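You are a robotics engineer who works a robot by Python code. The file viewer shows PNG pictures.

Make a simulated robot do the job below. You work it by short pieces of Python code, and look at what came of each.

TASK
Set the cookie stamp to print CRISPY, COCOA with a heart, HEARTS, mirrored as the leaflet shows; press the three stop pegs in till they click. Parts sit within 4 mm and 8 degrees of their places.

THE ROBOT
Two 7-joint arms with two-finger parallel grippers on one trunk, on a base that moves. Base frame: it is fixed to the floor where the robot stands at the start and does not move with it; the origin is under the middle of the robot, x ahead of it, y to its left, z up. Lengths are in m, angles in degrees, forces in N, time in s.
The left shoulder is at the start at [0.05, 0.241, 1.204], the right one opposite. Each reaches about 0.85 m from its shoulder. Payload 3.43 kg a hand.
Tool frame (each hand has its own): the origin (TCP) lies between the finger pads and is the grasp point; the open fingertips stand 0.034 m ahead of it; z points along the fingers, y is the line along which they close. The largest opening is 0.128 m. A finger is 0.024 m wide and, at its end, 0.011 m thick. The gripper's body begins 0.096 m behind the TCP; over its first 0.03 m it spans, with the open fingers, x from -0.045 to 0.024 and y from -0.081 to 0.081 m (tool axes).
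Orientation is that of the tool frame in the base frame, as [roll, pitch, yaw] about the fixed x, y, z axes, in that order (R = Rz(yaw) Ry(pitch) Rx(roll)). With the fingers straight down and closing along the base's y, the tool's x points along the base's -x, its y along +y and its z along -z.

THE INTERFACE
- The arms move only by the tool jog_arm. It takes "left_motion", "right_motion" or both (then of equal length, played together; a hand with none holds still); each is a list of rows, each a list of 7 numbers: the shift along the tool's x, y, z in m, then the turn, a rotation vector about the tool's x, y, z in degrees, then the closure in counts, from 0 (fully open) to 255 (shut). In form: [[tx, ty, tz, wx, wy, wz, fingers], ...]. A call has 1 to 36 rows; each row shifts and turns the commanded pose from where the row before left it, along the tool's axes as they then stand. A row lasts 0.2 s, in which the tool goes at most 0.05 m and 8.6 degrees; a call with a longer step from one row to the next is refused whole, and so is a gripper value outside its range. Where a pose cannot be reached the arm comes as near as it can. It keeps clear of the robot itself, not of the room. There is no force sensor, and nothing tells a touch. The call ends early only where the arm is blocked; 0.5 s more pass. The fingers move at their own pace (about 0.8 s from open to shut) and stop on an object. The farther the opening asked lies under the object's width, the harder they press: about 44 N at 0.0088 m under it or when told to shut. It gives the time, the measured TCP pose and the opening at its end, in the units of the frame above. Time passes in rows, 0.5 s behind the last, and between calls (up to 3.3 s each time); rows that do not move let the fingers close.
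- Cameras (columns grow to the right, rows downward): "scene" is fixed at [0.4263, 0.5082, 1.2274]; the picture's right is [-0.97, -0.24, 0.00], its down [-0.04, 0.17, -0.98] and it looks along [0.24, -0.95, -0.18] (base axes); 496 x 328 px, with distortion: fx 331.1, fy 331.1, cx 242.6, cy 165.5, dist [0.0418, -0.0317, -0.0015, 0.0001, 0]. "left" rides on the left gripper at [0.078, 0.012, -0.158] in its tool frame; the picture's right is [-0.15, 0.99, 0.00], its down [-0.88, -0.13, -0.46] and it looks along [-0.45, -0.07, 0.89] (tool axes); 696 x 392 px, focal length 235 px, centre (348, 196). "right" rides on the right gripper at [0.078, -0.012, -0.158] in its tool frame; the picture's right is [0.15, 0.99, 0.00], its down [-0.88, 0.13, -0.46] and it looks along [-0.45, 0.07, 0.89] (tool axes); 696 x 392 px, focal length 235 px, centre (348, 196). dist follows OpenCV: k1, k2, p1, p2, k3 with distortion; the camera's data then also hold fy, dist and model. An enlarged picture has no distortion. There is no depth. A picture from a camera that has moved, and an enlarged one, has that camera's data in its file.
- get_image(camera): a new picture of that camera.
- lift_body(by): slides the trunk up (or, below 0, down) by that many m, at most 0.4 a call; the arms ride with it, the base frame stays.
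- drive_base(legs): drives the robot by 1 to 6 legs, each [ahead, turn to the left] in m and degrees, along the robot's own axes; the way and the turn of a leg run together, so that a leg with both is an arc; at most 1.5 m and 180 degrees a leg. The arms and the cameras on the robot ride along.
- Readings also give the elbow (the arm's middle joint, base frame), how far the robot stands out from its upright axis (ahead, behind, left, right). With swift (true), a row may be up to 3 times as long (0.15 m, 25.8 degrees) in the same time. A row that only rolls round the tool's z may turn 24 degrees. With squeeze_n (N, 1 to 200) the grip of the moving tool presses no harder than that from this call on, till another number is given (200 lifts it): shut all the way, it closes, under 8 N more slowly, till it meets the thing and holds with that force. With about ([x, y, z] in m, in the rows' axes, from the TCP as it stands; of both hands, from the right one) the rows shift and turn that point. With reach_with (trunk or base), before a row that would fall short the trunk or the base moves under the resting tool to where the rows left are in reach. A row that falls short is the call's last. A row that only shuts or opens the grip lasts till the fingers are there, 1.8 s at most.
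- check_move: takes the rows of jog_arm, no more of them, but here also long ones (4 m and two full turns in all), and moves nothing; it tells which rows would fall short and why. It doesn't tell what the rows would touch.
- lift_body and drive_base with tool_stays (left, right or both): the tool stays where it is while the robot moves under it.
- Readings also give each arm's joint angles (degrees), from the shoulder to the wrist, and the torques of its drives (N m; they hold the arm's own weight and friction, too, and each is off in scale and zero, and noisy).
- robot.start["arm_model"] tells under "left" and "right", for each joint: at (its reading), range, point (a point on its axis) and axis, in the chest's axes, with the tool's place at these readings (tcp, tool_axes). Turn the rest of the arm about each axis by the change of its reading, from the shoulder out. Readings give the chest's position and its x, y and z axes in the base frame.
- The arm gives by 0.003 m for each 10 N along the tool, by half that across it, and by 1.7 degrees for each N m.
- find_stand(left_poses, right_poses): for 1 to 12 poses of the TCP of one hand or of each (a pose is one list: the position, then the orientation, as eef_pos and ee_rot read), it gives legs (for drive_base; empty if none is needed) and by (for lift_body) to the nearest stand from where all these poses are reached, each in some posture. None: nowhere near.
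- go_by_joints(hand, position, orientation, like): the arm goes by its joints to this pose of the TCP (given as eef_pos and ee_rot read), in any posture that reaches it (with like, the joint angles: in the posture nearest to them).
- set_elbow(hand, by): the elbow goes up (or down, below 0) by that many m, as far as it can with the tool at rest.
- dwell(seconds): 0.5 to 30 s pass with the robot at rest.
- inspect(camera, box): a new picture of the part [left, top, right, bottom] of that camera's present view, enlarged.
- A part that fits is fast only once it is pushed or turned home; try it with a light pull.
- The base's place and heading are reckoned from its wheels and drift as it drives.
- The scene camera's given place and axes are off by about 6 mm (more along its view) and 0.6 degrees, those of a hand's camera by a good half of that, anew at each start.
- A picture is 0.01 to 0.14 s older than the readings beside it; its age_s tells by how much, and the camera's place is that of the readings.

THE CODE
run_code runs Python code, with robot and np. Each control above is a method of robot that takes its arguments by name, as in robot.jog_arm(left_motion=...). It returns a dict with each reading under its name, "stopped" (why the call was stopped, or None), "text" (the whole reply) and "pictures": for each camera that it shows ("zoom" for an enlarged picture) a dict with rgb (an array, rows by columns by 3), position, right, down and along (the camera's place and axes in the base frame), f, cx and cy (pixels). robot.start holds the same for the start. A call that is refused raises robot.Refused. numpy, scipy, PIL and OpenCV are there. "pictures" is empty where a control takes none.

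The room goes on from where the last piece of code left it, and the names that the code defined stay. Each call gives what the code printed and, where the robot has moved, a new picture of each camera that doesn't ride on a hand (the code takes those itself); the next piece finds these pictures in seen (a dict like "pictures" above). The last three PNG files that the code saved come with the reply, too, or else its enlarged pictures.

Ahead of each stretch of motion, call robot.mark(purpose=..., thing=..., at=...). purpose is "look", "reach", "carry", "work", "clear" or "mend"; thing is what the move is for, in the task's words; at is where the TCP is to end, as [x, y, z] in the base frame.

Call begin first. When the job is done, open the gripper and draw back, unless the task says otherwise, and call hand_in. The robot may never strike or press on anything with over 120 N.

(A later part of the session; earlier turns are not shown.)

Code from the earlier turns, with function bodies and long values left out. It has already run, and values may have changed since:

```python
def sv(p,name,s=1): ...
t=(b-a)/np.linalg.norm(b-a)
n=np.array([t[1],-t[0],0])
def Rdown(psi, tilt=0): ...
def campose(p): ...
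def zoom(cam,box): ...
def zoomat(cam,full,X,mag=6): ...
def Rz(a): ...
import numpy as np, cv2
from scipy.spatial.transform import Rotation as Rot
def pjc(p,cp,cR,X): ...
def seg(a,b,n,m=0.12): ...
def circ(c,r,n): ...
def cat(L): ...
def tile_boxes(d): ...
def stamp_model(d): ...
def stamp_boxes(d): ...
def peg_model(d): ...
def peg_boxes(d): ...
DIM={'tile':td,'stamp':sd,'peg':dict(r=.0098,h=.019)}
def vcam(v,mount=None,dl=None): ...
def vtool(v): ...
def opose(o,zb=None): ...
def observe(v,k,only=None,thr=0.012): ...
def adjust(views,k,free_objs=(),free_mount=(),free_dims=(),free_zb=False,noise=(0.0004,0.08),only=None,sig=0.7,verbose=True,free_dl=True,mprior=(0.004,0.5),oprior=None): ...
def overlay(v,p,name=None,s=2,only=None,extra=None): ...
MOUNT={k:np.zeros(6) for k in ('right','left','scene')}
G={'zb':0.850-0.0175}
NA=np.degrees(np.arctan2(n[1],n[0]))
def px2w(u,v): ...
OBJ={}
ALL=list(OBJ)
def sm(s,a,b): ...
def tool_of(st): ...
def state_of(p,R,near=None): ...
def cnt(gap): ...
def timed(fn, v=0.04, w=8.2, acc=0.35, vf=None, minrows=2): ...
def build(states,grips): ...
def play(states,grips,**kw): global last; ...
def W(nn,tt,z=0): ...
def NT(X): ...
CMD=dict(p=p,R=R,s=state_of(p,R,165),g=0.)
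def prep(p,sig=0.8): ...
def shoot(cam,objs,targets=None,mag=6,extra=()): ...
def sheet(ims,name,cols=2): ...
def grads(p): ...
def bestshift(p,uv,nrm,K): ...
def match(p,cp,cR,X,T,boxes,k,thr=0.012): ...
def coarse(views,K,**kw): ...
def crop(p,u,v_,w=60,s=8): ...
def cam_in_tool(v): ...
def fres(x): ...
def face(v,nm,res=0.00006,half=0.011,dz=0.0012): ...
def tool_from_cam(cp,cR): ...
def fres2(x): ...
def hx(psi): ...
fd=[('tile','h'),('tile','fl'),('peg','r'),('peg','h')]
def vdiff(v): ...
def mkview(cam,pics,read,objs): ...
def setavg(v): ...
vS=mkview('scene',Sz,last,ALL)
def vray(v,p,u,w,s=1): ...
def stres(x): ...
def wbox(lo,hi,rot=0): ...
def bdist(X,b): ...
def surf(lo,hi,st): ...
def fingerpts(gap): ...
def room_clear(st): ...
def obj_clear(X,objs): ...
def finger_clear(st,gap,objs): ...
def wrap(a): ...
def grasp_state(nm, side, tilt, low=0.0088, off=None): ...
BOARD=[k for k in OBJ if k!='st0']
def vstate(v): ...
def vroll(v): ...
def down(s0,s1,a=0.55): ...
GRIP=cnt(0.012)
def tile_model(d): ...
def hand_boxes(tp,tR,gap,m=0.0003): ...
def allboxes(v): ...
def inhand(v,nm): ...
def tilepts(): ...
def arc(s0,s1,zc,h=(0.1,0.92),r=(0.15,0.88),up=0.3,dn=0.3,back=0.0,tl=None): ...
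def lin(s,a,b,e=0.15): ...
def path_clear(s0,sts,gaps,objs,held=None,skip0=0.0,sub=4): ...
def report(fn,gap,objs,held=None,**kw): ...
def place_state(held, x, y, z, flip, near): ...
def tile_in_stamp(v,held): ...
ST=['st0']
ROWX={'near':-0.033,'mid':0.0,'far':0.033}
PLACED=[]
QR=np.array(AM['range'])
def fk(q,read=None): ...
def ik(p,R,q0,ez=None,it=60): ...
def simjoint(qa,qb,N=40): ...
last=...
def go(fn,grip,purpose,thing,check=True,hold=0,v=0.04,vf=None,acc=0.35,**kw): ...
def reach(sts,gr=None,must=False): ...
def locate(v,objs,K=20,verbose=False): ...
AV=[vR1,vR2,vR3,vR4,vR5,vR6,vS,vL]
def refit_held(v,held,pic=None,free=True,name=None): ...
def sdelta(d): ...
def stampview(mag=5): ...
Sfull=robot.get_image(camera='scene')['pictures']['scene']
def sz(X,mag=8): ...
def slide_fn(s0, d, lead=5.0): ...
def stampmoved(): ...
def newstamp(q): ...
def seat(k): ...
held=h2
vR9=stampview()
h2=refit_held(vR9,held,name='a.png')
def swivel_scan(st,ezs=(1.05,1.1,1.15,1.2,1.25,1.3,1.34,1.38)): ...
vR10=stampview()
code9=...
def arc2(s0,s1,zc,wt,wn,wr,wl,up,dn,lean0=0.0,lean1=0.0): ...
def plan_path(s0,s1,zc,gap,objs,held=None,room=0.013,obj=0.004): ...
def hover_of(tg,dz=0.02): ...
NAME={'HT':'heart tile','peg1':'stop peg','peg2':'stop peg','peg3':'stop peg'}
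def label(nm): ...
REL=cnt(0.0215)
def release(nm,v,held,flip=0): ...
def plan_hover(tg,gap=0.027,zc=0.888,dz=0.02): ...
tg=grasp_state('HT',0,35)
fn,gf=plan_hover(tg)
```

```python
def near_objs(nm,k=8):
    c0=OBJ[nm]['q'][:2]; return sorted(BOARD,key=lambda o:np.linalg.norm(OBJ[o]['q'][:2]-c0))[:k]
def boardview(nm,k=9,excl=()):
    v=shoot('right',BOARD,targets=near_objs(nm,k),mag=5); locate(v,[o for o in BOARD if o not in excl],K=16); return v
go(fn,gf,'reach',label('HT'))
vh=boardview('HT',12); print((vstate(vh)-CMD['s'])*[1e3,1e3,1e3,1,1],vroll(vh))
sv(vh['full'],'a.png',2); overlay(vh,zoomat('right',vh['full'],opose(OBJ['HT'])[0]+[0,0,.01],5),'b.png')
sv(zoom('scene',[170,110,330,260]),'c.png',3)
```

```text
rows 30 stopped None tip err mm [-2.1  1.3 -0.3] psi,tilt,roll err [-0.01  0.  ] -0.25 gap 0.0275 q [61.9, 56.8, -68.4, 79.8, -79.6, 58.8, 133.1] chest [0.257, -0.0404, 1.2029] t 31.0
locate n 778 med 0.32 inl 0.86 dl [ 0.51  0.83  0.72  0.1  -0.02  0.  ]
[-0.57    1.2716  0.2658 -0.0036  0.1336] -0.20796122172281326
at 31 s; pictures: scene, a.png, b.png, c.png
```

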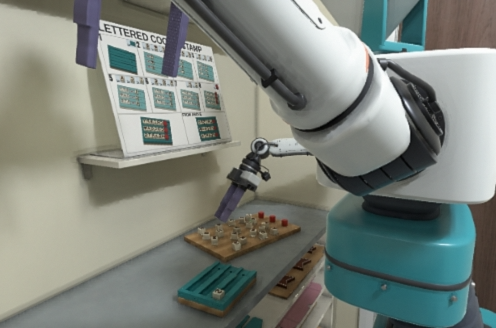

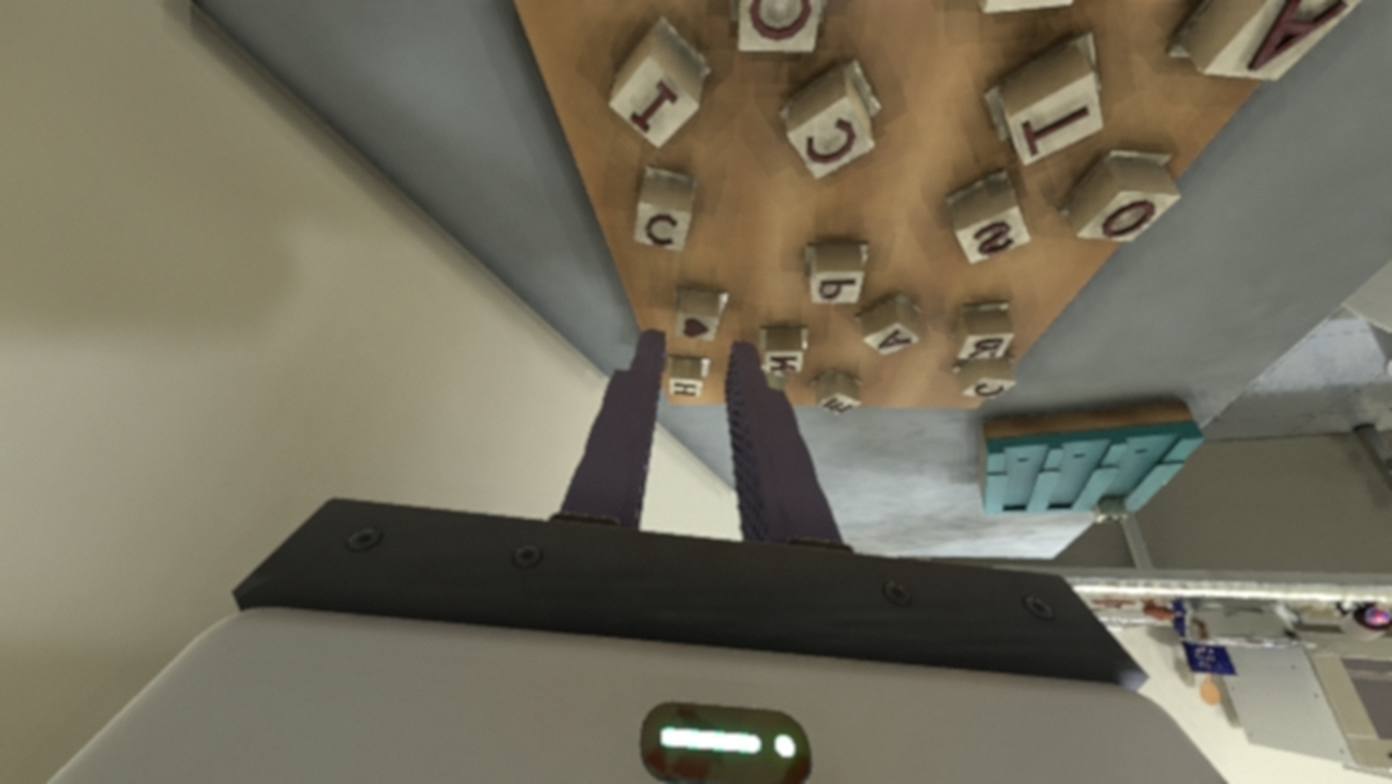

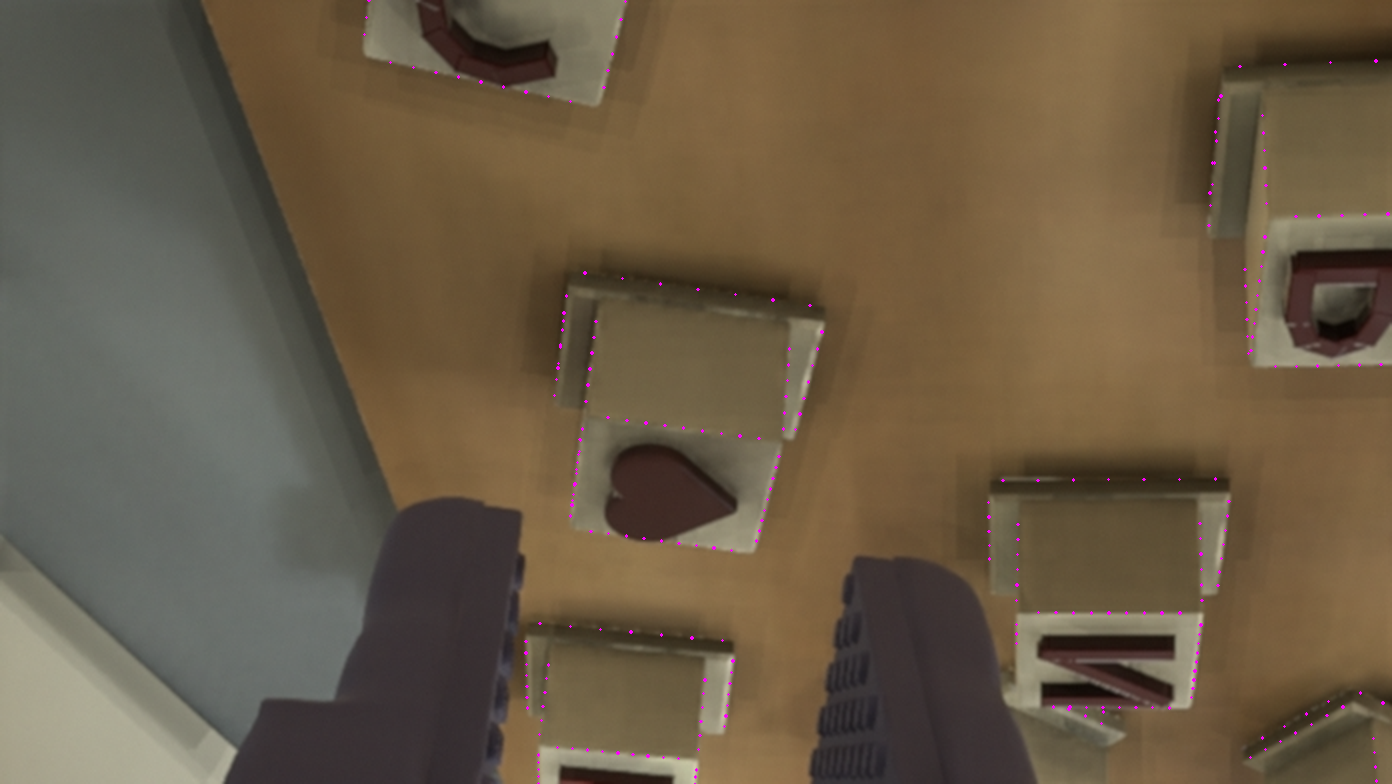

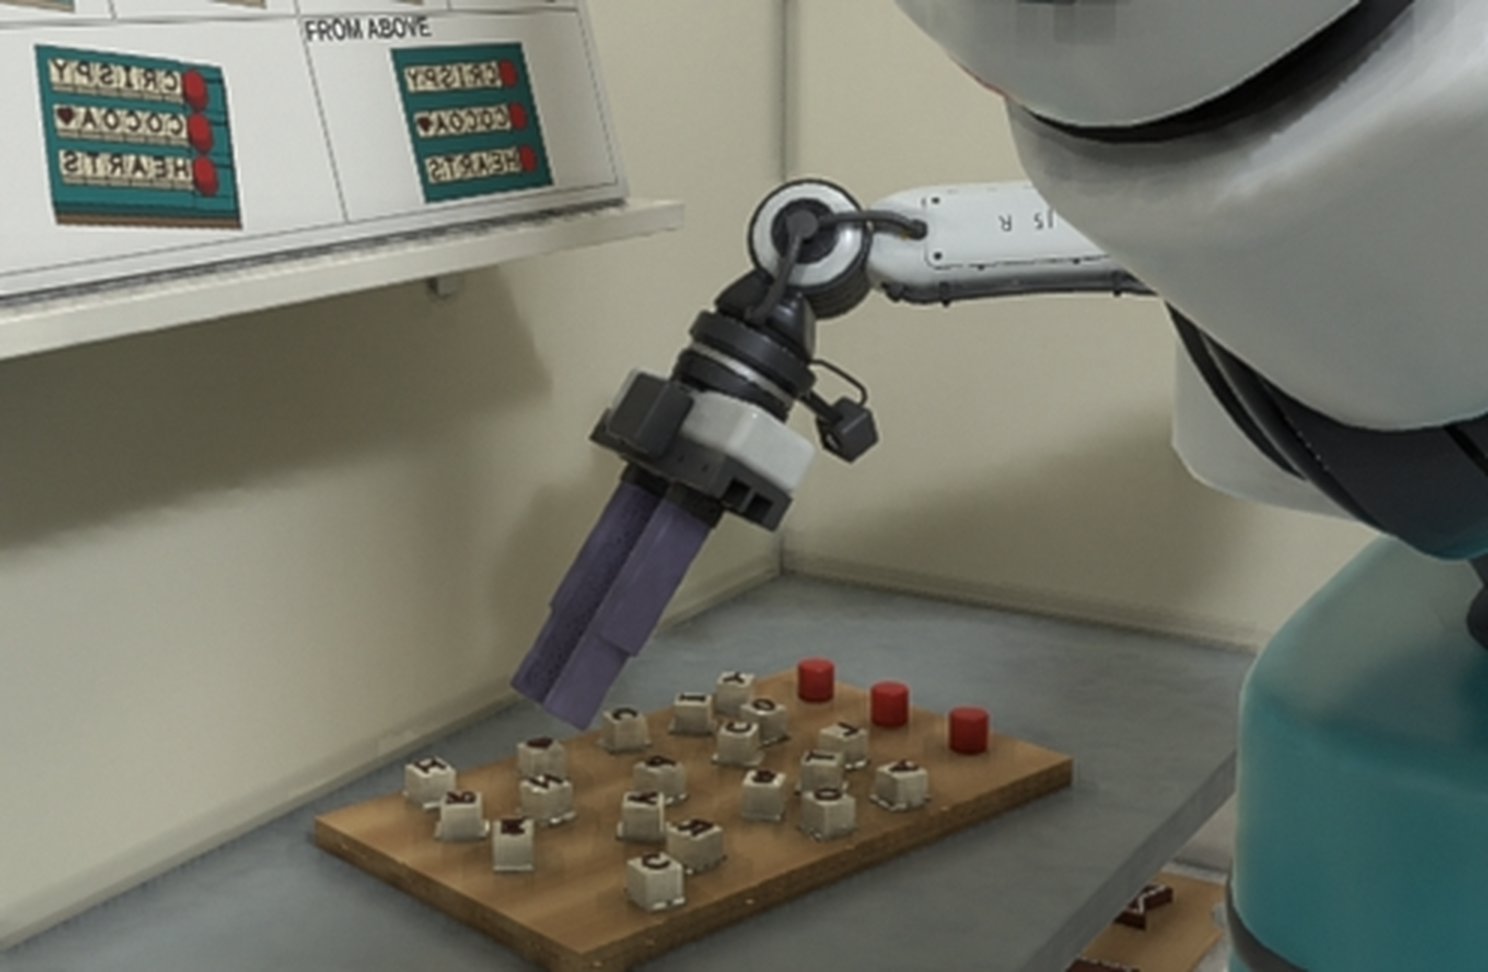

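```python
AV.append(vh)
for k in (3,2): cv=adjust(AV,k,free_objs=ALL,free_mount=['right','left','scene'],free_zb=True,free_dims=fd+[('tile','hf')],noise=(0.0007,0.1),verbose=False)
print(MOUNT['right'],G,OBJ['st0']['q'],DIM['tile']); print(*vdiff(vh))
LOW=0.0083
def pick(nm,side,tilt,vh,near=None):
    global held
    tg=grasp_state(nm,side,tilt,low=LOW); tg[3]+=360*round((CMD['s'][3]-tg[3])/360)
    act=vstate(vh); s0=CMD['s'].copy(); s1=s0+tg-act
    oth=[k for k in BOARD if k!=nm]; gap=last['right_finger_gap']
    fc=min(finger_clear(act+(tg-act)*u,gap,oth) for u in np.linspace(0,1,7)); print('clear of others',round(fc[0]*1000,1),fc[1],'room',round(room_clear(tg)[0]*1000,1))
    if fc[0]<0.0012: raise RuntimeError('too near')
    y=Rdown(tg[3],0)[:,1]; d=s1-s0; dy=(d[:3]@y)*y
    def fn(s):
        r=s0+d*s; r[:3]+=dy*(min(1,s/0.5)-s); r[3:]=s0[3:]+d[3:]*min(1,s/0.5); return r
    S=timed(fn,v=0.012); sts=[fn(s) for s in S]; reach(sts,must=True)
    robot.mark(purpose='reach',thing=label(nm),at=tool_of(s1)[0].tolist())
    play(sts+[sts[-1]]*2,[CMD['g']]*(len(sts)+1)+[GRIP],squeeze_n=SQ[0])
    v=boardview(nm,9,excl=[nm]); print('actual-target',np.round((vstate(v)-tg)*[1e3,1e3,1e3,1,1],2),round(vroll(v),2))
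    c_,R=opose(OBJ[nm]); tp,tR=vtool(v); hp=tR.T@(c_-tp); hp[1]=-0.0002 if abs(hp[1])>0.0008 else hp[1]; c2=tp+tR@hp
    q0=OBJ[nm]['q'].copy(); q0[:2]=c2[:2]; q0[3]+=wrap(vstate(v)[3]-side-q0[3])
    OBJ['_g']=dict(kind='tile',onboard=True,q=q0.copy()); pz=zoomat('right',v['full'],c_+[0,0,0.008])
    w=dict(v); w['objs']=['_g']+oth; w['pics']=[pz]
    for k in (5,2): r=adjust([w],k,only=['_g'],free_objs=['_g'],free_dl=False,verbose=False,oprior={'_g':(q0,np.array([.001,.001,.001,.3]))})
    held=inhand(v,'_g'); print('held',np.round(held[0]*1000,2),'moved',np.round((OBJ['_g']['q']-OBJ[nm]['q'])*[1e3,1e3,0,1],2),'n',r['n'],'med',round(r['med'],2))
    overlay(w,pz,'a.png',s=1,only=['_g']); BOARD.remove(nm); return v
SQ=[18]
vg=pick('HT',0,35,vh)
sv(sz(opose(OBJ['HT'])[0]+[0,0,.012],10),'b.png',1.5)
```

```text
[ 0.0008 -0.0047 -0.0018  0.0742 -0.189   0.3055] {'zb': 0.834919700657992} [  0.6501  -0.0736   0.8433 -13.0439] {'a': 0.009, 'b': 0.009, 'h': 0.016158143784704013, 'fl': 0.012046575011617171, 'hf': 0.0017413503659414167}
vs cam [ 0.29  0.39  0.5   0.06 -0.01  0.  ] vs tcp [ 1.32 -0.52  0.28  0.08 -0.06  0.  ]
clear of others 10.9 N room 25.8
rows 7 stopped None tip err mm [-0.2  0.   1.7] psi,tilt,roll err [-0.02  0.1 ] -0.25 gap 0.0169 q [60.7, 54.2, -68.8, 76.7, -80.1, 57.2, 131.6] chest [0.257, -0.0404, 1.2029] t 33.3
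locate n 614 med 0.38 inl 0.8 dl [ 0.67 -0.19  0.15  0.02 -0.   -0.01]
actual-target [ 1.38 -1.49  0.92 -0.02  0.07] -0.24
held [14.22  0.02 43.69] moved [ 1.44 -1.5   0.    0.06] n 45 med 0.56
at 33 s; pictures: scene, a.png, b.png
```

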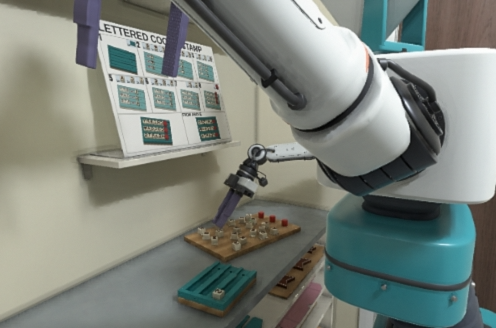

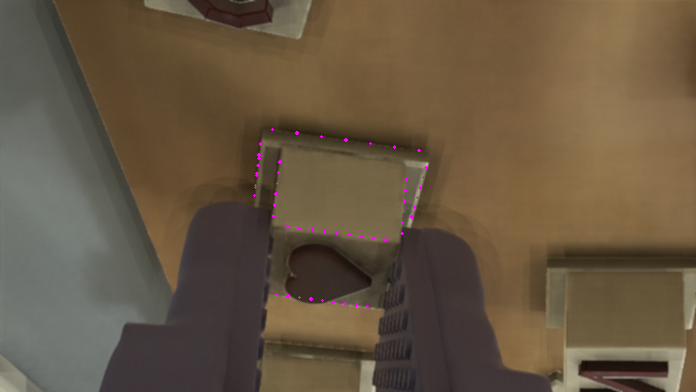

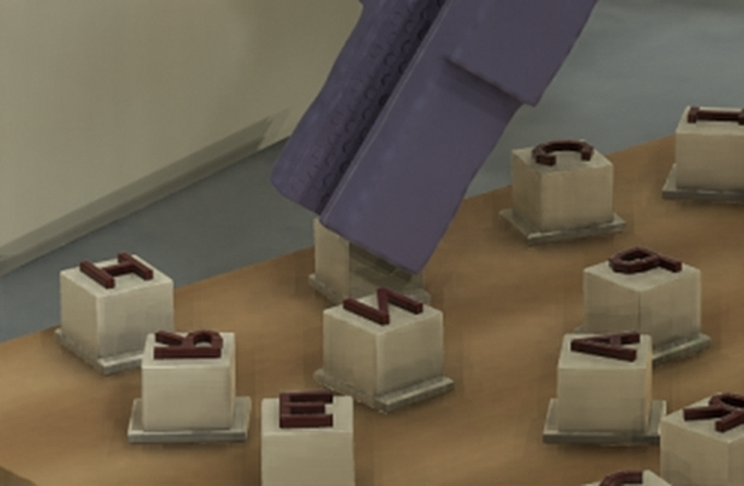

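```python
code10=r'''
_play=play if '_play' not in globals() else _play
HIST=[]
def play(states,grips,**kw):
    h=dict(s0=CMD['s'].copy(),q0=np.array(last['right_joint angles']),e0=last['right_elbow'][2],states=[np.array(s) for s in states])
    r=_play(states,grips,**kw); h.update(q1=np.array(last['right_joint angles']),e1=last['right_elbow'][2],read={k:x for k,x in last.items() if k!='pictures'}); HIST.append(h); return r
_locate=locate if '_locate' not in globals() else _locate
def locate(v,objs,K=20,verbose=False):
    r=_locate(v,objs,K,verbose)
    if HIST and v['cam']=='right': HIST[-1]['view']=v
    return r
def chain(fn,s_end,frac=0.12,blend=0.06):
    # fn, then a straight lead-in to s_end, with the corner rounded
    s1=fn(1.0)
    def g(s):
        a=min(1,s/(1-frac+blend)); u=max(0,(s-(1-frac-blend))/(frac+blend)); e=2*blend/(frac+blend)
        w=(u*u/(2*e) if u<e else u-e/2)/(1-e/2)
        return fn(a)+(s_end-s1)*w
    return g
def plan_path(s0,s1,zc,gap,objs,held=None,room=0.013,obj=0.004,out=None):
    turn=abs(s1[3]-s0[3]); up=dn=0.3 if turn<70 else (0.22 if turn<140 else 0.16); a=up*0.42; b=1-dn*0.1
    C=[]
    for wn in ((a,b),(a,0.7),(0.3,b),(a,0.5),(0.5,b),(a*0.6,0.35),(0.62,b+0.01)):
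        for wr in ((a,b),(a+0.12,b),(a,b-0.12),(a+0.25,b),(a,b-0.25)):
            for wl in (((a,b),(0.4,b-0.05),(a,0.5),(0.55,b-0.1),(a,0.3)) if abs(s1[4]-s0[4])>0.5 else ((a,b),)):
                cost=abs(wn[1]-wn[0]-(b-a))+3*abs(wr[1]-wr[0]-(b-a))*(0.3+turn/100)+0.7*abs(wl[1]-wl[0]-(b-a))
                C.append((cost,wn,wr,wl))
    C.sort(key=lambda c:c[0]); best=None; lim=min(room,room_clear(s0)[0]-0.001,room_clear(s1)[0]-0.001)
    for cost,wn,wr,wl in C:
        fn=arc2(s0,s1,zc,(a,b),wn,wr,wl,up,dn)
        if out is not None:
            f0=fn; fn=lambda s,f0=f0:f0(s)+np.r_[out,0,0]*(1-(1-min(1,s/up))**2)*(1-sm(s,up,0.7))
        rc=min(room_clear(fn(s))[0] for s in np.linspace(0,1,41))
        if best is None or rc>best[0]: best=(rc,fn,(wn,wr,wl))
        if rc>=lim: best=(rc,fn,(wn,wr,wl)); break
    print('path',np.round(best[2],2).tolist(),'room',round(best[0]*1000,1))
    return best[1]
YH,ZH=-0.141,0.0085
def plan_carry(nm,row,flip,near):
    s0=CMD['s'].copy(); x=ROWX[row]
    s1=place_state(held,x,YH,ZH,flip,near); sp=place_state(held,x,YH-0.022,ZH+0.011,flip,near)
    zc=max(s0[2]+0.031,sp[2]+0.002); out=hx(s0[3])*0.03*np.tan(np.radians(s0[4]))*0.6
    f0=plan_path(s0,sp,zc,0.017,None,out=out); fn=chain(f0,s1,frac=0.07,blend=0.03)
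    vf=lambda s:0.04 if s<0.9 else 0.018
    report(fn,0.017,BOARD+ST+PLACED,held,vf=vf); S=timed(fn,vf=vf)
    print('place psi',round(s1[3]-NA),'tilt',round(s1[4],1),'reach',reach([fn(s) for s in S]+[place_state(held,x,y,0,flip,near) for y in (-0.1,-0.06,ycol(row))]))
    return fn,vf
def inrow(row): return [k for k in PLACED if abs(OBJ[k]['in'][0]-ROWX[row])<0.005]
def ycol(row): return -0.0094-0.018*len(inrow(row))
'''
open('/workdir/runs/start0/mot4.py','w').write(code10); exec(code10)
fn,vf=plan_carry('HT','mid',False,NA-87)
```

```text
path [[0.13, 0.97], [0.13, 0.97], [0.13, 0.97]] room 22.0
rows 11 room 22.4 ('shelf', 2) objs [(17, 'N'), (23, 'N'), (12, 'N'), (12, 'N'), (14, 'A1'), (12, 'C3'), (14, 'C3'), (27, 'st1'), (11, 'st1'), (6, 'st1'), (4, 'st1')]
place psi -87 tilt 35.1 reach True
at 33 s; pictures: scene
```

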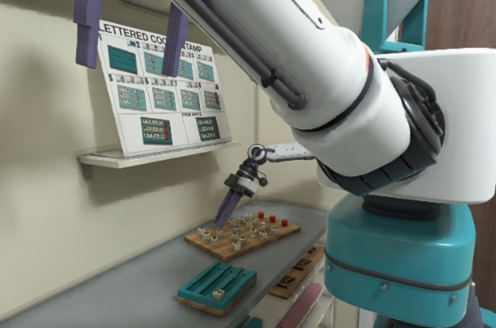

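```python
go(fn,GRIP,'carry',label('HT'),vf=vf)
def heldboxes(v):
    tp,tR=vtool(v); c_=tp+tR@held[0]; e=Rot.from_matrix(tR@held[1]).as_euler('ZYX',degrees=True); OBJ['_h']=dict(kind='tile',q=np.r_[c_,e[0],e[2],e[1]])
def stampview(mag=5,K=14,holding=True):
    v=shoot('right',ST+PLACED,targets=ST,mag=mag)
    if holding: heldboxes(v); v['objs']=v['objs']+['_h']
    locate(v,ST,K=K); return v
def refit_held(v,held,name=None,K=6):
    heldboxes(v); q0=OBJ['_h']['q'].copy()
    pic=zoomat('right',v['full'],q0[:3]+[0,0,0.008]); w=dict(v); w['objs']=['_h']+ST; w['pics']=[pic]
    for k in (K,3,2): r=adjust([w],k,only=['_h'],free_objs=['_h'],free_dl=False,verbose=False,oprior={'_h':(q0,np.array([.001,.001,.0003,.5,.6,.6]))})
    hp,hr=inhand(v,'_h'); print('held shift mm',np.round((hp-held[0])*1000,2),'turn',np.round(OBJ['_h']['q'][3:]-q0[3:],2),'n',r['n'],'med',round(r['med'],2))
    if name: overlay(w,pic,name,s=2,only=['_h']+ST)
    return hp,hr
vb=stampview(); print(tile_in_stamp(vb,held)); h2=refit_held(vb,held,'a.png'); print(tile_in_stamp(vb,h2))
sv(vb['full'],'b.png',2)
c_,R=opose(OBJ[ST[0]]); sv(sz(c_+R@[0,-.14,.012],10),'c.png',2)
```

```text
rows 11 stopped None tip err mm [1.5 0.1 0.8] psi,tilt,roll err [ 0.08 -0.07] -0.25 gap 0.0169 q [61.3, 49.3, -76.6, 112.8, -90.1, 59.7, 142.7] chest [0.2581, -0.0397, 1.202] t 35.8
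locate n 177 med 0.28 inl 0.93 dl [-0.22  0.12  1.39  0.11  0.06 -0.05]
[   1.1951 -140.9598    9.6589   -0.0453    0.0362    0.0254]
held shift mm [-0.22  0.03  0.06] turn [ 0.21 -0.33  0.04] n 51 med 0.38
[   1.1655 -140.7407    9.7347   -0.3789    0.0714    0.2376]
at 36 s; pictures: scene, a.png, b.png, c.png
```

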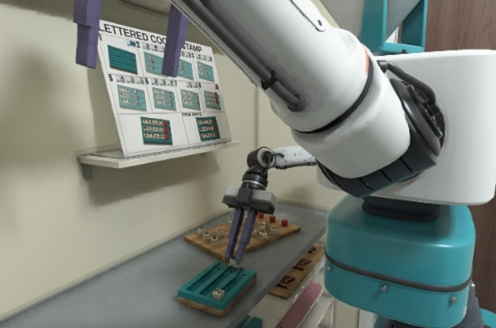

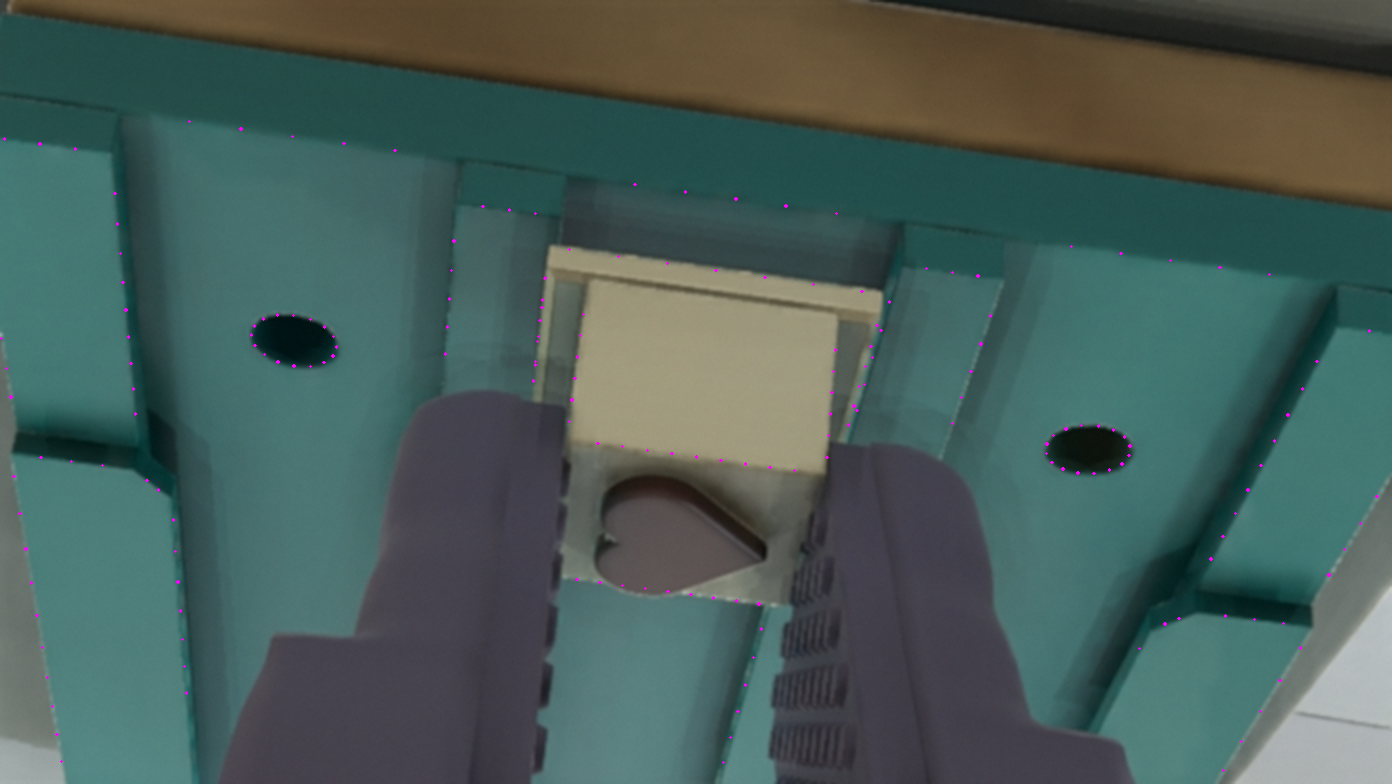

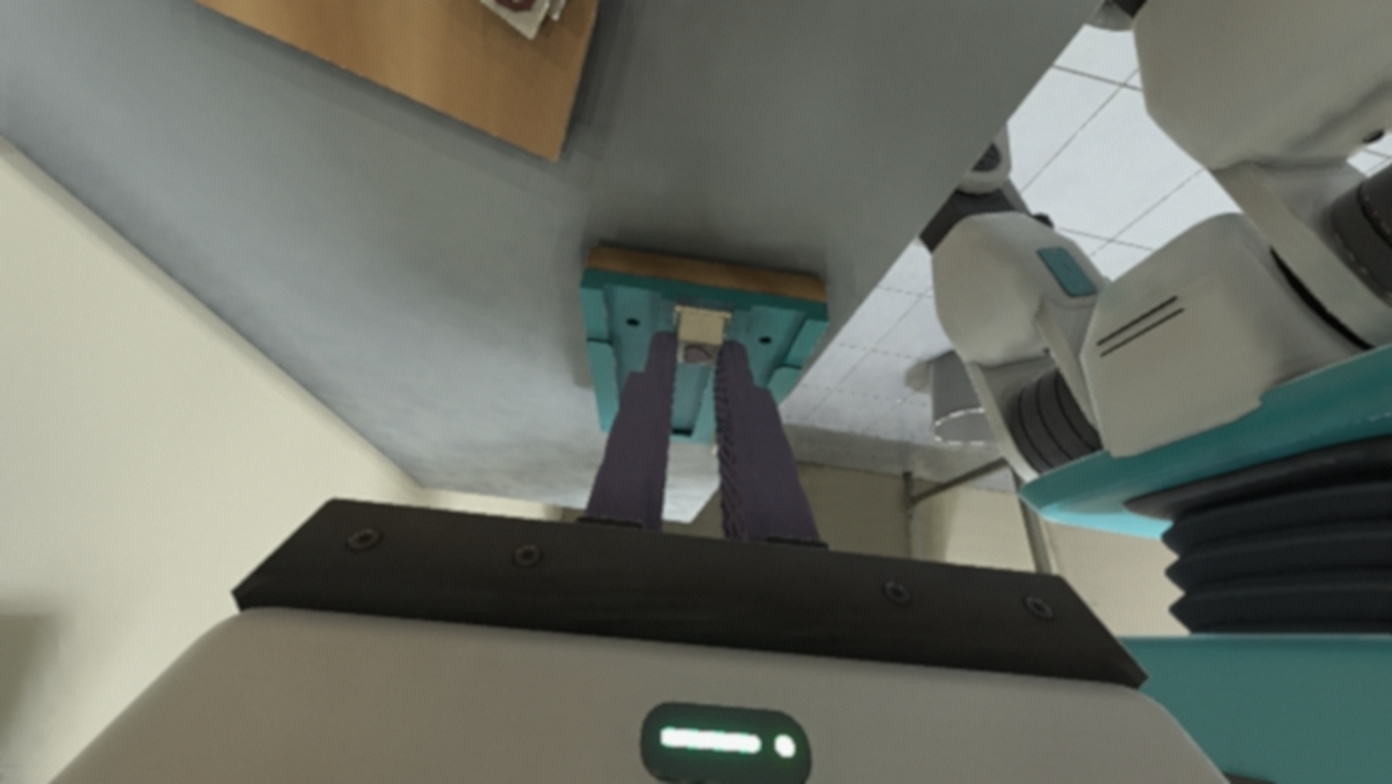

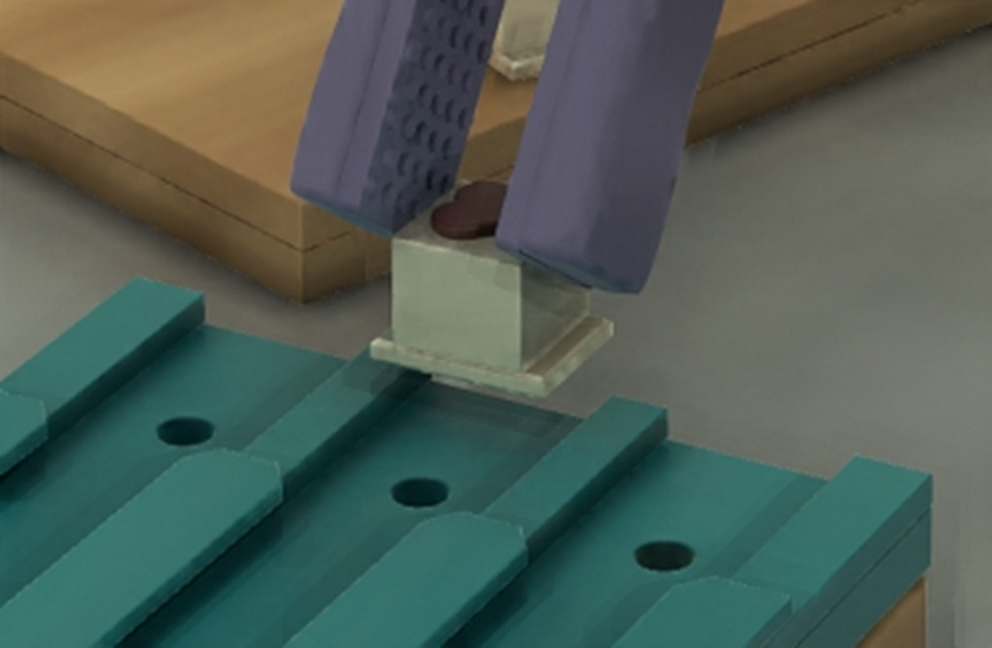

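```python
ZS=1.0; YL=-121.0
def land(nm,row,v,held_,yl=YL):
    cur=tile_in_stamp(v,held_); s0=CMD['s'].copy(); d=np.array([ROWX[row]*1000-cur[0],yl-cur[1],ZS-cur[2],-cur[5]*0.7])
    fn=lambda s:s0+sdelta([d[0]*min(1,s/0.45),d[1]*s,d[2]*s,d[3]*min(1,s/0.45)])
    go(fn,GRIP,'carry',label(nm),v=0.007,acc=0.6)
def blend(h1,h2,w=0.6):
    return h1[0]+(h2[0]-h1[0])*w,h1[1]@Rot.from_rotvec(Rot.from_matrix(h1[1].T@h2[1]).as_rotvec()*w).as_matrix()
held=blend(held,h2)
land('HT','mid',vb,held)
vc=stampview(); h2=refit_held(vc,held,'a.png'); print(tile_in_stamp(vc,held),tile_in_stamp(vc,h2))
c_,R=opose(OBJ[ST[0]]); sv(sz(c_+R@[0,-.12,.008],10),'c.png',1.5)
```

```text
rows 5 stopped None tip err mm [ 0.9 -1.3  1.2] psi,tilt,roll err [0.03 0.03] -0.33 gap 0.0169 q [60.7, 46.3, -77.6, 112.2, -93.1, 58.7, 145.3] chest [0.258, -0.0397, 1.202] t 37.3
locate n 193 med 0.33 inl 0.89 dl [ 0.02  1.06  0.24  0.01  0.06 -0.03]
held shift mm [-0.15 -0.04  0.03] turn [ 0.06 -0.1  -0.15] n 52 med 0.36
[   0.4342 -122.2452    0.8382   -0.1266    0.1013    0.0738] [   0.4704 -122.1055    0.8993   -0.2283   -0.0484    0.1332]
at 37 s; pictures: scene, a.png, c.png
```

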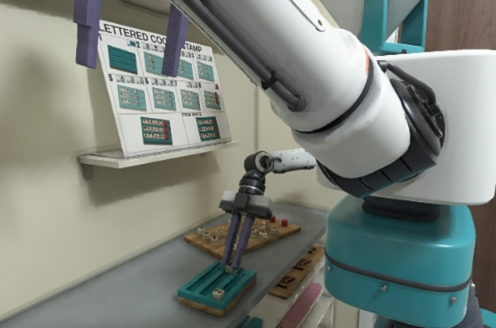

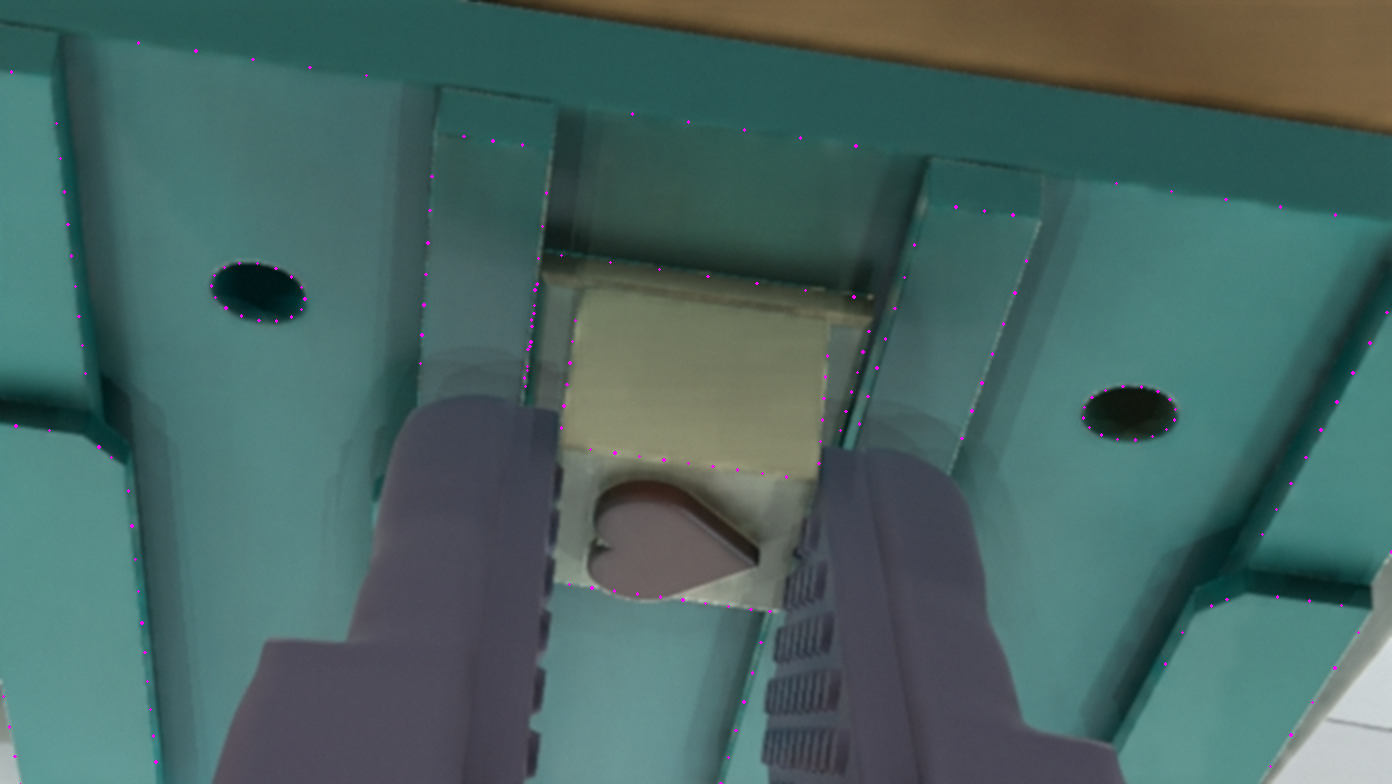

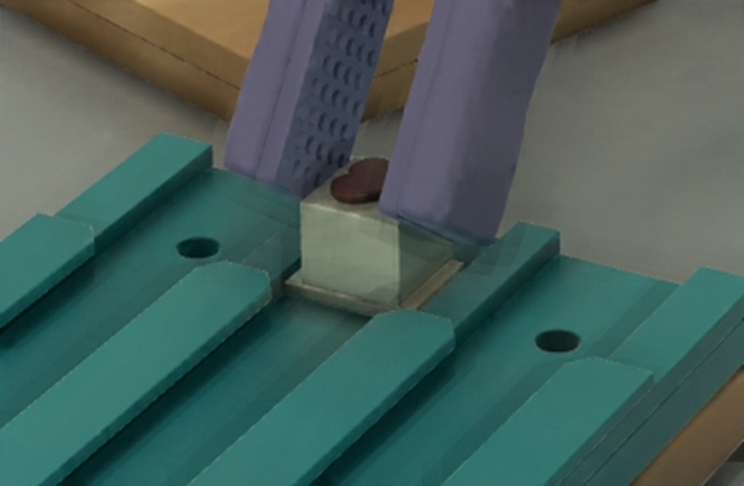

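```python
def slide(nm,row,v,held_,y=None,zs=None):
    cur=tile_in_stamp(v,held_); s0=CMD['s'].copy(); y=ycol(row)*1000 if y is None else y
    d=[ROWX[row]*1000-cur[0],y-cur[1],(ZS if zs is None else zs)-cur[2],-cur[5]*0.7]; print('slide',np.round(d,2))
    go(slide_fn(s0,d,4.0),GRIP,'work','slide %s along its channel'%label(nm),vf=lambda s:0.006 if s*d[1]<10 or (1-s)*d[1]<5 else 0.013,acc=0.6)
def follow_stamp(thr=0.00012):
    q0=OBJ[ST[0]]['q'].copy(); v=stampmoved(); d=OBJ['_s']['q']-q0
    if np.linalg.norm(d[:2])>thr or abs(d[3])>0.07: newstamp(OBJ['_s']['q'])
    return v
_sm=stampmoved
def stampmoved():
    q0=OBJ[ST[0]]['q'].copy(); c_,R=opose(OBJ[ST[0]]); cp,cR=vcam(vS); u,w=pjc(Sfull,cp,cR,(c_+R@[0,-.068,0])[None])[0]
    v=mkview('scene',[zoom('scene',[u-43,w-26,u+43,w+31])],last,ST+PLACED); OBJ['_s']=dict(kind='stamp',q=q0.copy()); v['objs']=['_s']+PLACED
    for k in (10,6,3,2): r=adjust([v],k,only=['_s'],free_objs=['_s'],verbose=False,oprior={'_s':(q0,np.array([.01,.01,1e-5,5]))})
    d=OBJ['_s']['q']-q0; print('stamp moved (its axes) mm',np.round(R.T@d[:3]*1000,2),'deg',round(d[3],2),'inl',round(r['inl'],2)); return v
held=blend(held,h2); follow_stamp()
slide('HT','mid',vc,held)
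v_=follow_stamp(); vd=stampview(); h2=refit_held(vd,held,'a.png'); print(tile_in_stamp(vd,held),tile_in_stamp(vd,h2)); sv(v_['pics'][0],'b.png',2)
```

```text
stamp moved (its axes) mm [-0.32  0.31 -0.  ] deg 0.02 inl 0.96
slide [ -0.73 113.08   0.13  -0.06]
rows 12 stopped None tip err mm [ 1.3 -2.   0. ] psi,tilt,roll err [ 0.09 -0.07] -0.33 gap 0.0169 q [62.7, 27.2, -81.2, 105.9, -103.5, 59.1, 160.4] chest [0.257, -0.0386, 1.2035] t 39.9
stamp moved (its axes) mm [ 0.63  0.55 -0.  ] deg -0.48 inl 0.96
locate n 215 med 0.7 inl 0.73 dl [-0.62  1.08  1.37  0.19  0.14  0.1 ]
held shift mm [ 0.09 -0.09 -0.09] turn [ 0.03  0.04 -0.16] n 31 med 0.45
[-0.5165 -9.7141  0.8109 -0.3432  0.0075  0.6177] [-0.426  -9.8394  0.8285 -0.3027 -0.1508  0.6443]
at 40 s; pictures: scene, a.png, b.png
```

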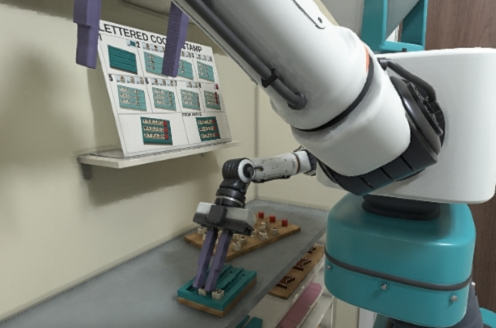

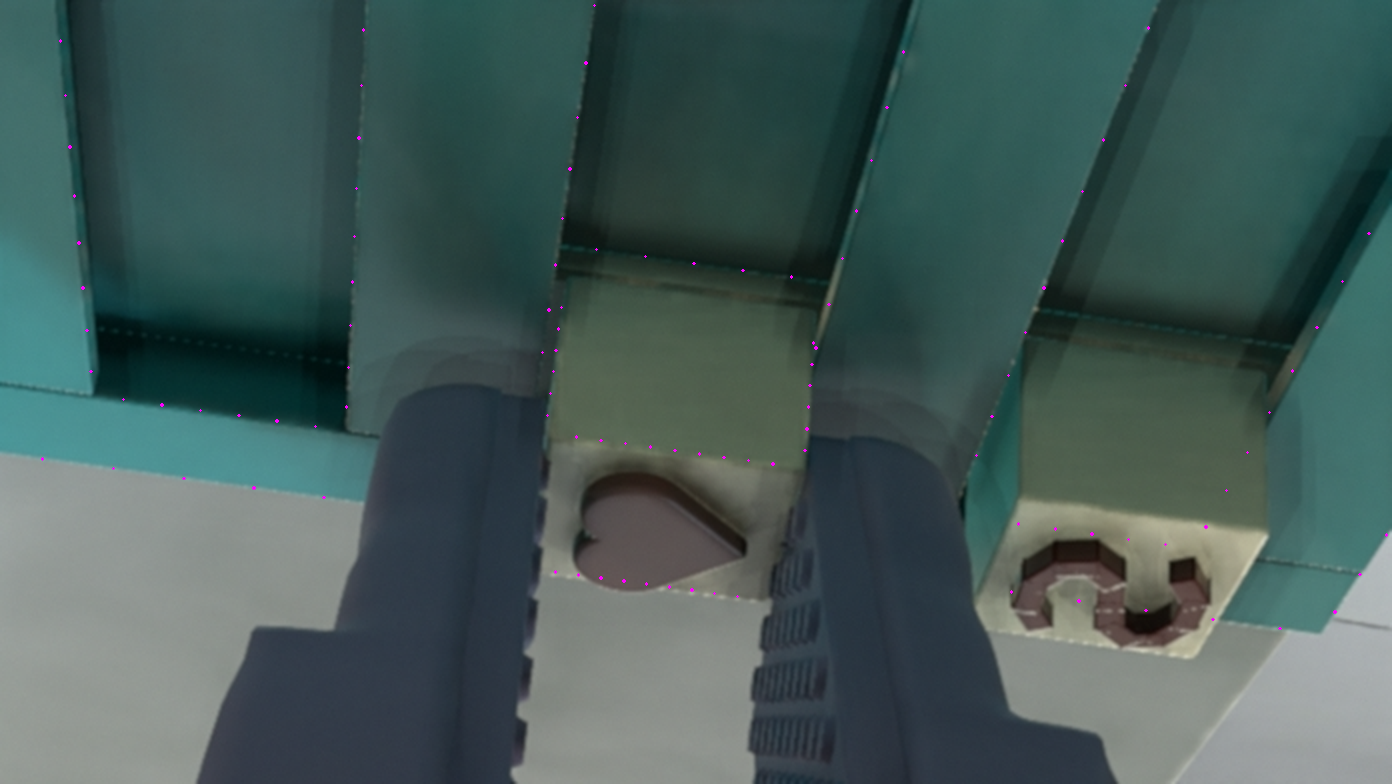

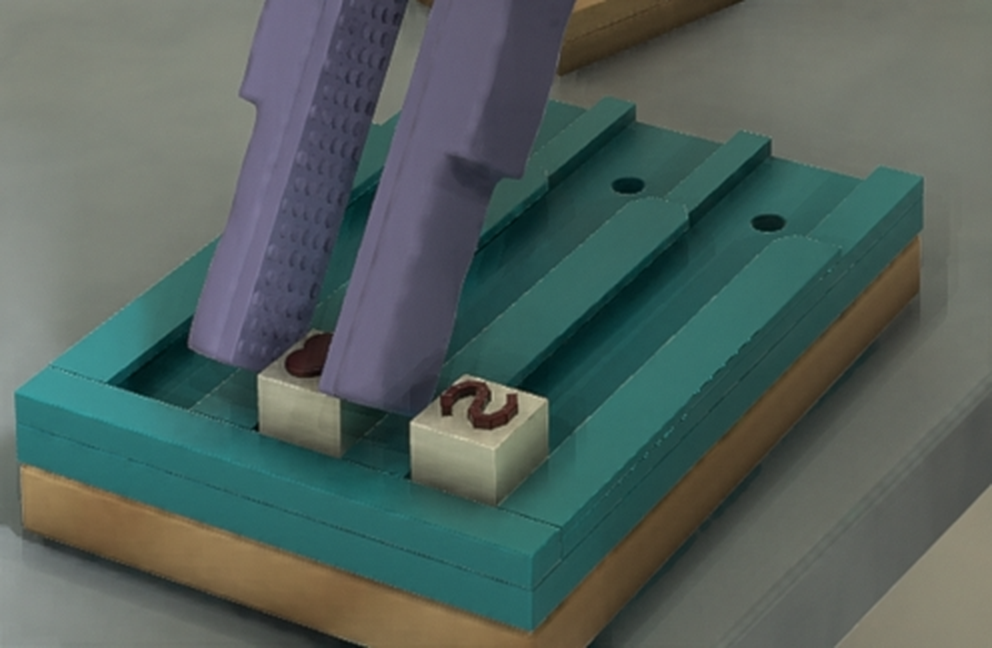

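```python
def slide(nm,row,v,held_,y=None,zs=None,**kw):
    cur=tile_in_stamp(v,held_); s0=CMD['s'].copy(); y=ycol(row)*1000 if y is None else y
    d=[ROWX[row]*1000-cur[0],y-cur[1],(ZS if zs is None else zs)-cur[2],-cur[5]*0.7]; print('slide',np.round(d,2))
    N=int(np.ceil(np.sqrt(d[1])*1.45)); u=np.arange(1,N+1)/N; S=(1-np.cos(np.pi*u))/2*0.5+0.5*(u-np.sin(2*np.pi*u)/(2*np.pi))
    fn=slide_fn(s0,d,4.0); sts=[fn(s) for s in S]; reach(sts,must=True)
    robot.mark(purpose='work',thing='slide %s along its channel'%label(nm),at=tool_of(sts[-1])[0].tolist()); play(sts,[GRIP]*N,**kw)
release('HT',vd,h2)
for side,tl,psi in ((180,1,-162),(180,4,-162),(180,10,-162),(0,-21,18)):
    tg=grasp_state('Y',side,tl,low=LOW); tg[3]+=360*round((NA+psi-tg[3])/360); print(side,tl,tg[3]-NA,room_clear(tg),finger_clear(tg,0.025,[k for k in BOARD if k!='Y']))
    fn,gf=plan_hover(tg,0.025)
```

```text
rows 1 stopped None tip err mm [ 1.2 -2.  -0.1] psi,tilt,roll err [ 0.09 -0.07] -0.33 gap 0.0221 q [62.7, 27.2, -81.2, 105.9, -103.5, 59.0, 160.4] chest [0.257, -0.0386, 1.2035] t 40.7
180 1 -162.03886486600584 (np.float64(0.012415335874012542), 'shelf') (np.float64(0.004570000809338148), 'I')
path [[0.62, 0.99], [0.09, 0.98], [0.09, 0.98]] room 13.7
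rows 18 room 13.7 ('shelf', 17) objs [(0, 'S2p'), (5, 'S2p'), (21, 'S2p'), (26, 'O1'), (19, 'Y'), (11, 'Y')]
right hand would fall short: row 11 (row 11: joint 6, 7 at its end (1 is at the shoulder); short by 0.027 m and 4.0 degrees; another posture of the arm reaches the last pose; with reach_with the robot looks for a place from which the rows are in reach)
180 4 -162.03886486600584 (np.float64(0.017545269083014237), 'shelf') (np.float64(0.004575515675247133), 'I')
path [[0.5, 0.98], [0.09, 0.98], [0.09, 0.98]] room 17.5
rows 17 room 17.5 ('shelf', 15) objs [(0, 'S2p'), (5, 'S2p'), (22, 'S2p'), (28, 'O1'), (20, 'Y'), (11, 'Y')]
True
180 10 -162.03886486600584 (np.float64(0.03411495541117514), 'shelf') (np.float64(0.004591807635644637), 'I')
path [[0.09, 0.98], [0.09, 0.98], [0.09, 0.98]] room 25.6
rows 16 room 25.2 ('shelf', 13) objs [(0, 'S2p'), (6, 'S2p'), (23, 'S2p'), (29, 'Y'), (20, 'Y'), (11, 'Y')]
True
0 -21 17.96113513399419 (np.float64(0.015624149744608962), 'shelf') (np.float64(0.004595019182820335), 'I')
path [[0.62, 0.99], [0.34, 0.98], [0.09, 0.5]] room 5.5
rows 22 room 4.4 ('shelf', 19) objs [(0, 'S2p'), (5, 'S2p'), (17, 'S2p'), (26, 'S2p'), (24, 'O1'), (19, 'Y'), (12, 'Y')]
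True
at 41 s; pictures: scene
```

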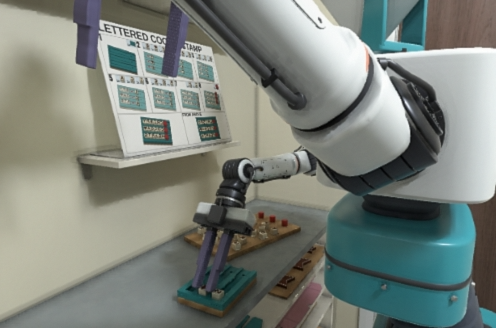

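```python
def qtrace(fn,N=14,ez=None):
    q=np.array(last['right_joint angles']); ez=ez or last['right_elbow'][2]; out=[]
    for s in np.linspace(0,1,N+1)[1:]:
        q,e=ik(*tool_of(fn(s)),q,ez,it=12); out.append(q.copy())
    return np.array(out)
print(last['right_elbow'])
for tl in (3,5,7,10):
    tg=grasp_state('Y',180,tl,low=LOW); tg[3]+=360*round((NA-162-tg[3])/360); print(tl,round(room_clear(tg)[0]*1000),swivel_scan(tg))
tg=grasp_state('Y',180,5,low=LOW); tg[3]+=360*round((NA-162-tg[3])/360); s0=CMD['s'].copy(); s1=hover_of(tg)
for wt,wn,wr,wl in (((.1,.9),(.1,.9),(.1,.98),(.1,.98)),((.1,.75),(.2,.9),(.35,.98),(.3,.98)),((.1,.7),(.15,.8),(.4,.98),(.5,.98)),((.1,.7),(.15,.8),(.45,.98),(.3,.98))):
    fn=arc2(s0,s1,0.888,wt,wn,wr,wl,0.22,0.22); Q=qtrace(fn); print(np.round(Q[:,6]),round(min(room_clear(fn(s))[0] for s in np.linspace(0,1,41))*1000,1),len(timed(fn)))
```

```text
[0.4461, -0.4762, 1.0762]
3 16 167 175 178 178 174 (156) (139) (139)
5 20 169 176 178 179 175 (160) (142) (142)
7 25 170 176 179 179 176 (162) (144) (144)
10 34 171 177 180 180 177 (165) (126) (126)
[161. 163. 167. 172. 174. 174. 172. 169. 167. 166. 166. 168. 171. 173.] 18.7 17
[161. 161. 158. 150. 138. 132. 133. 134. 137. 143. 153. 162. 171. 173.] 21.4 20
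[161. 161. 156. 146. 132. 118. 112. 114. 121. 134. 148. 161. 170. 173.] 21.4 22
[161. 161. 156. 146. 132. 121. 112. 113. 119. 131. 145. 158. 170. 173.] 21.4 22
at 41 s; pictures: none, as the robot has not moved
```

```python
def plan_hover(tg,gap=0.027,zc=0.888,dz=0.016,win=None):
    s0=CMD['s'].copy(); s1=hover_of(tg,dz); sp=hover_of(tg,dz+0.016); g0=0.128*(1-CMD['g']/255); zc=max(zc,sp[2]+0.002)
    f0=plan_path(s0,sp,zc,gap,None) if win is None else arc2(s0,sp,zc,*win,0.22,0.22)
    fn=chain(f0,s1,frac=0.06,blend=0.03); gf=lambda s:g0 if s<0.3 else gap; vf=lambda s:0.04 if s<0.91 else 0.016
    rc,prof=report(fn,gf,BOARD+ST+PLACED,vf=vf); S=timed(fn,vf=vf); print('reach',reach([fn(s) for s in S]+[tg]),'q7',np.round(qtrace(fn,8)[:,6]))
    return fn,(lambda s:CMD['g'] if s<0.3 else cnt(gap)),vf,rc,prof
tg=grasp_state('Y',180,4,low=LOW); tg[3]+=360*round((NA-162-tg[3])/360)
fn,gf,vf,rc,prof=plan_hover(tg,0.025,win=((.1,.78),(.2,.9),(.35,.98),(.3,.98)))
assert rc[0]>0.012
go(fn,gf,'reach',label('Y'),vf=vf); print(last['right_elbow'])
vh=boardview('Y',10); print((vstate(vh)-CMD['s'])*[1e3,1e3,1e3,1,1],vroll(vh))
overlay(vh,zoomat('right',vh['full'],opose(OBJ['Y'])[0]+[0,0,.01],5),'b.png')
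```

```text
rows 21 room 18.4 ('shelf', 20) objs [(0, 'S2p'), (5, 'S2p'), (23, 'S2p'), (29, 'C3'), (29, 'C3'), (29, 'R2'), (21, 'Y'), (12, 'Y'), (8, 'Y')]
reach True q7 [162. 154. 137. 136. 140. 151. 168. 172.]
rows 21 stopped None tip err mm [ 0.4 -1.6  0.5] psi,tilt,roll err [0.09 0.  ] 0.1 gap 0.0251 q [51.3, 42.3, -33.1, 69.9, -125.9, 99.9, 170.8] chest [0.257, -0.0386, 1.2033] t 45.7
[0.3663, -0.5331, 1.0704]
locate n 594 med 0.34 inl 0.86 dl [ 0.57  1.54  0.14  0.14 -0.07  0.05]
[ 0.2348 -0.4435  0.1136  0.1985  0.108 ] 0.16159469378903754
at 46 s; pictures: scene, b.png
```

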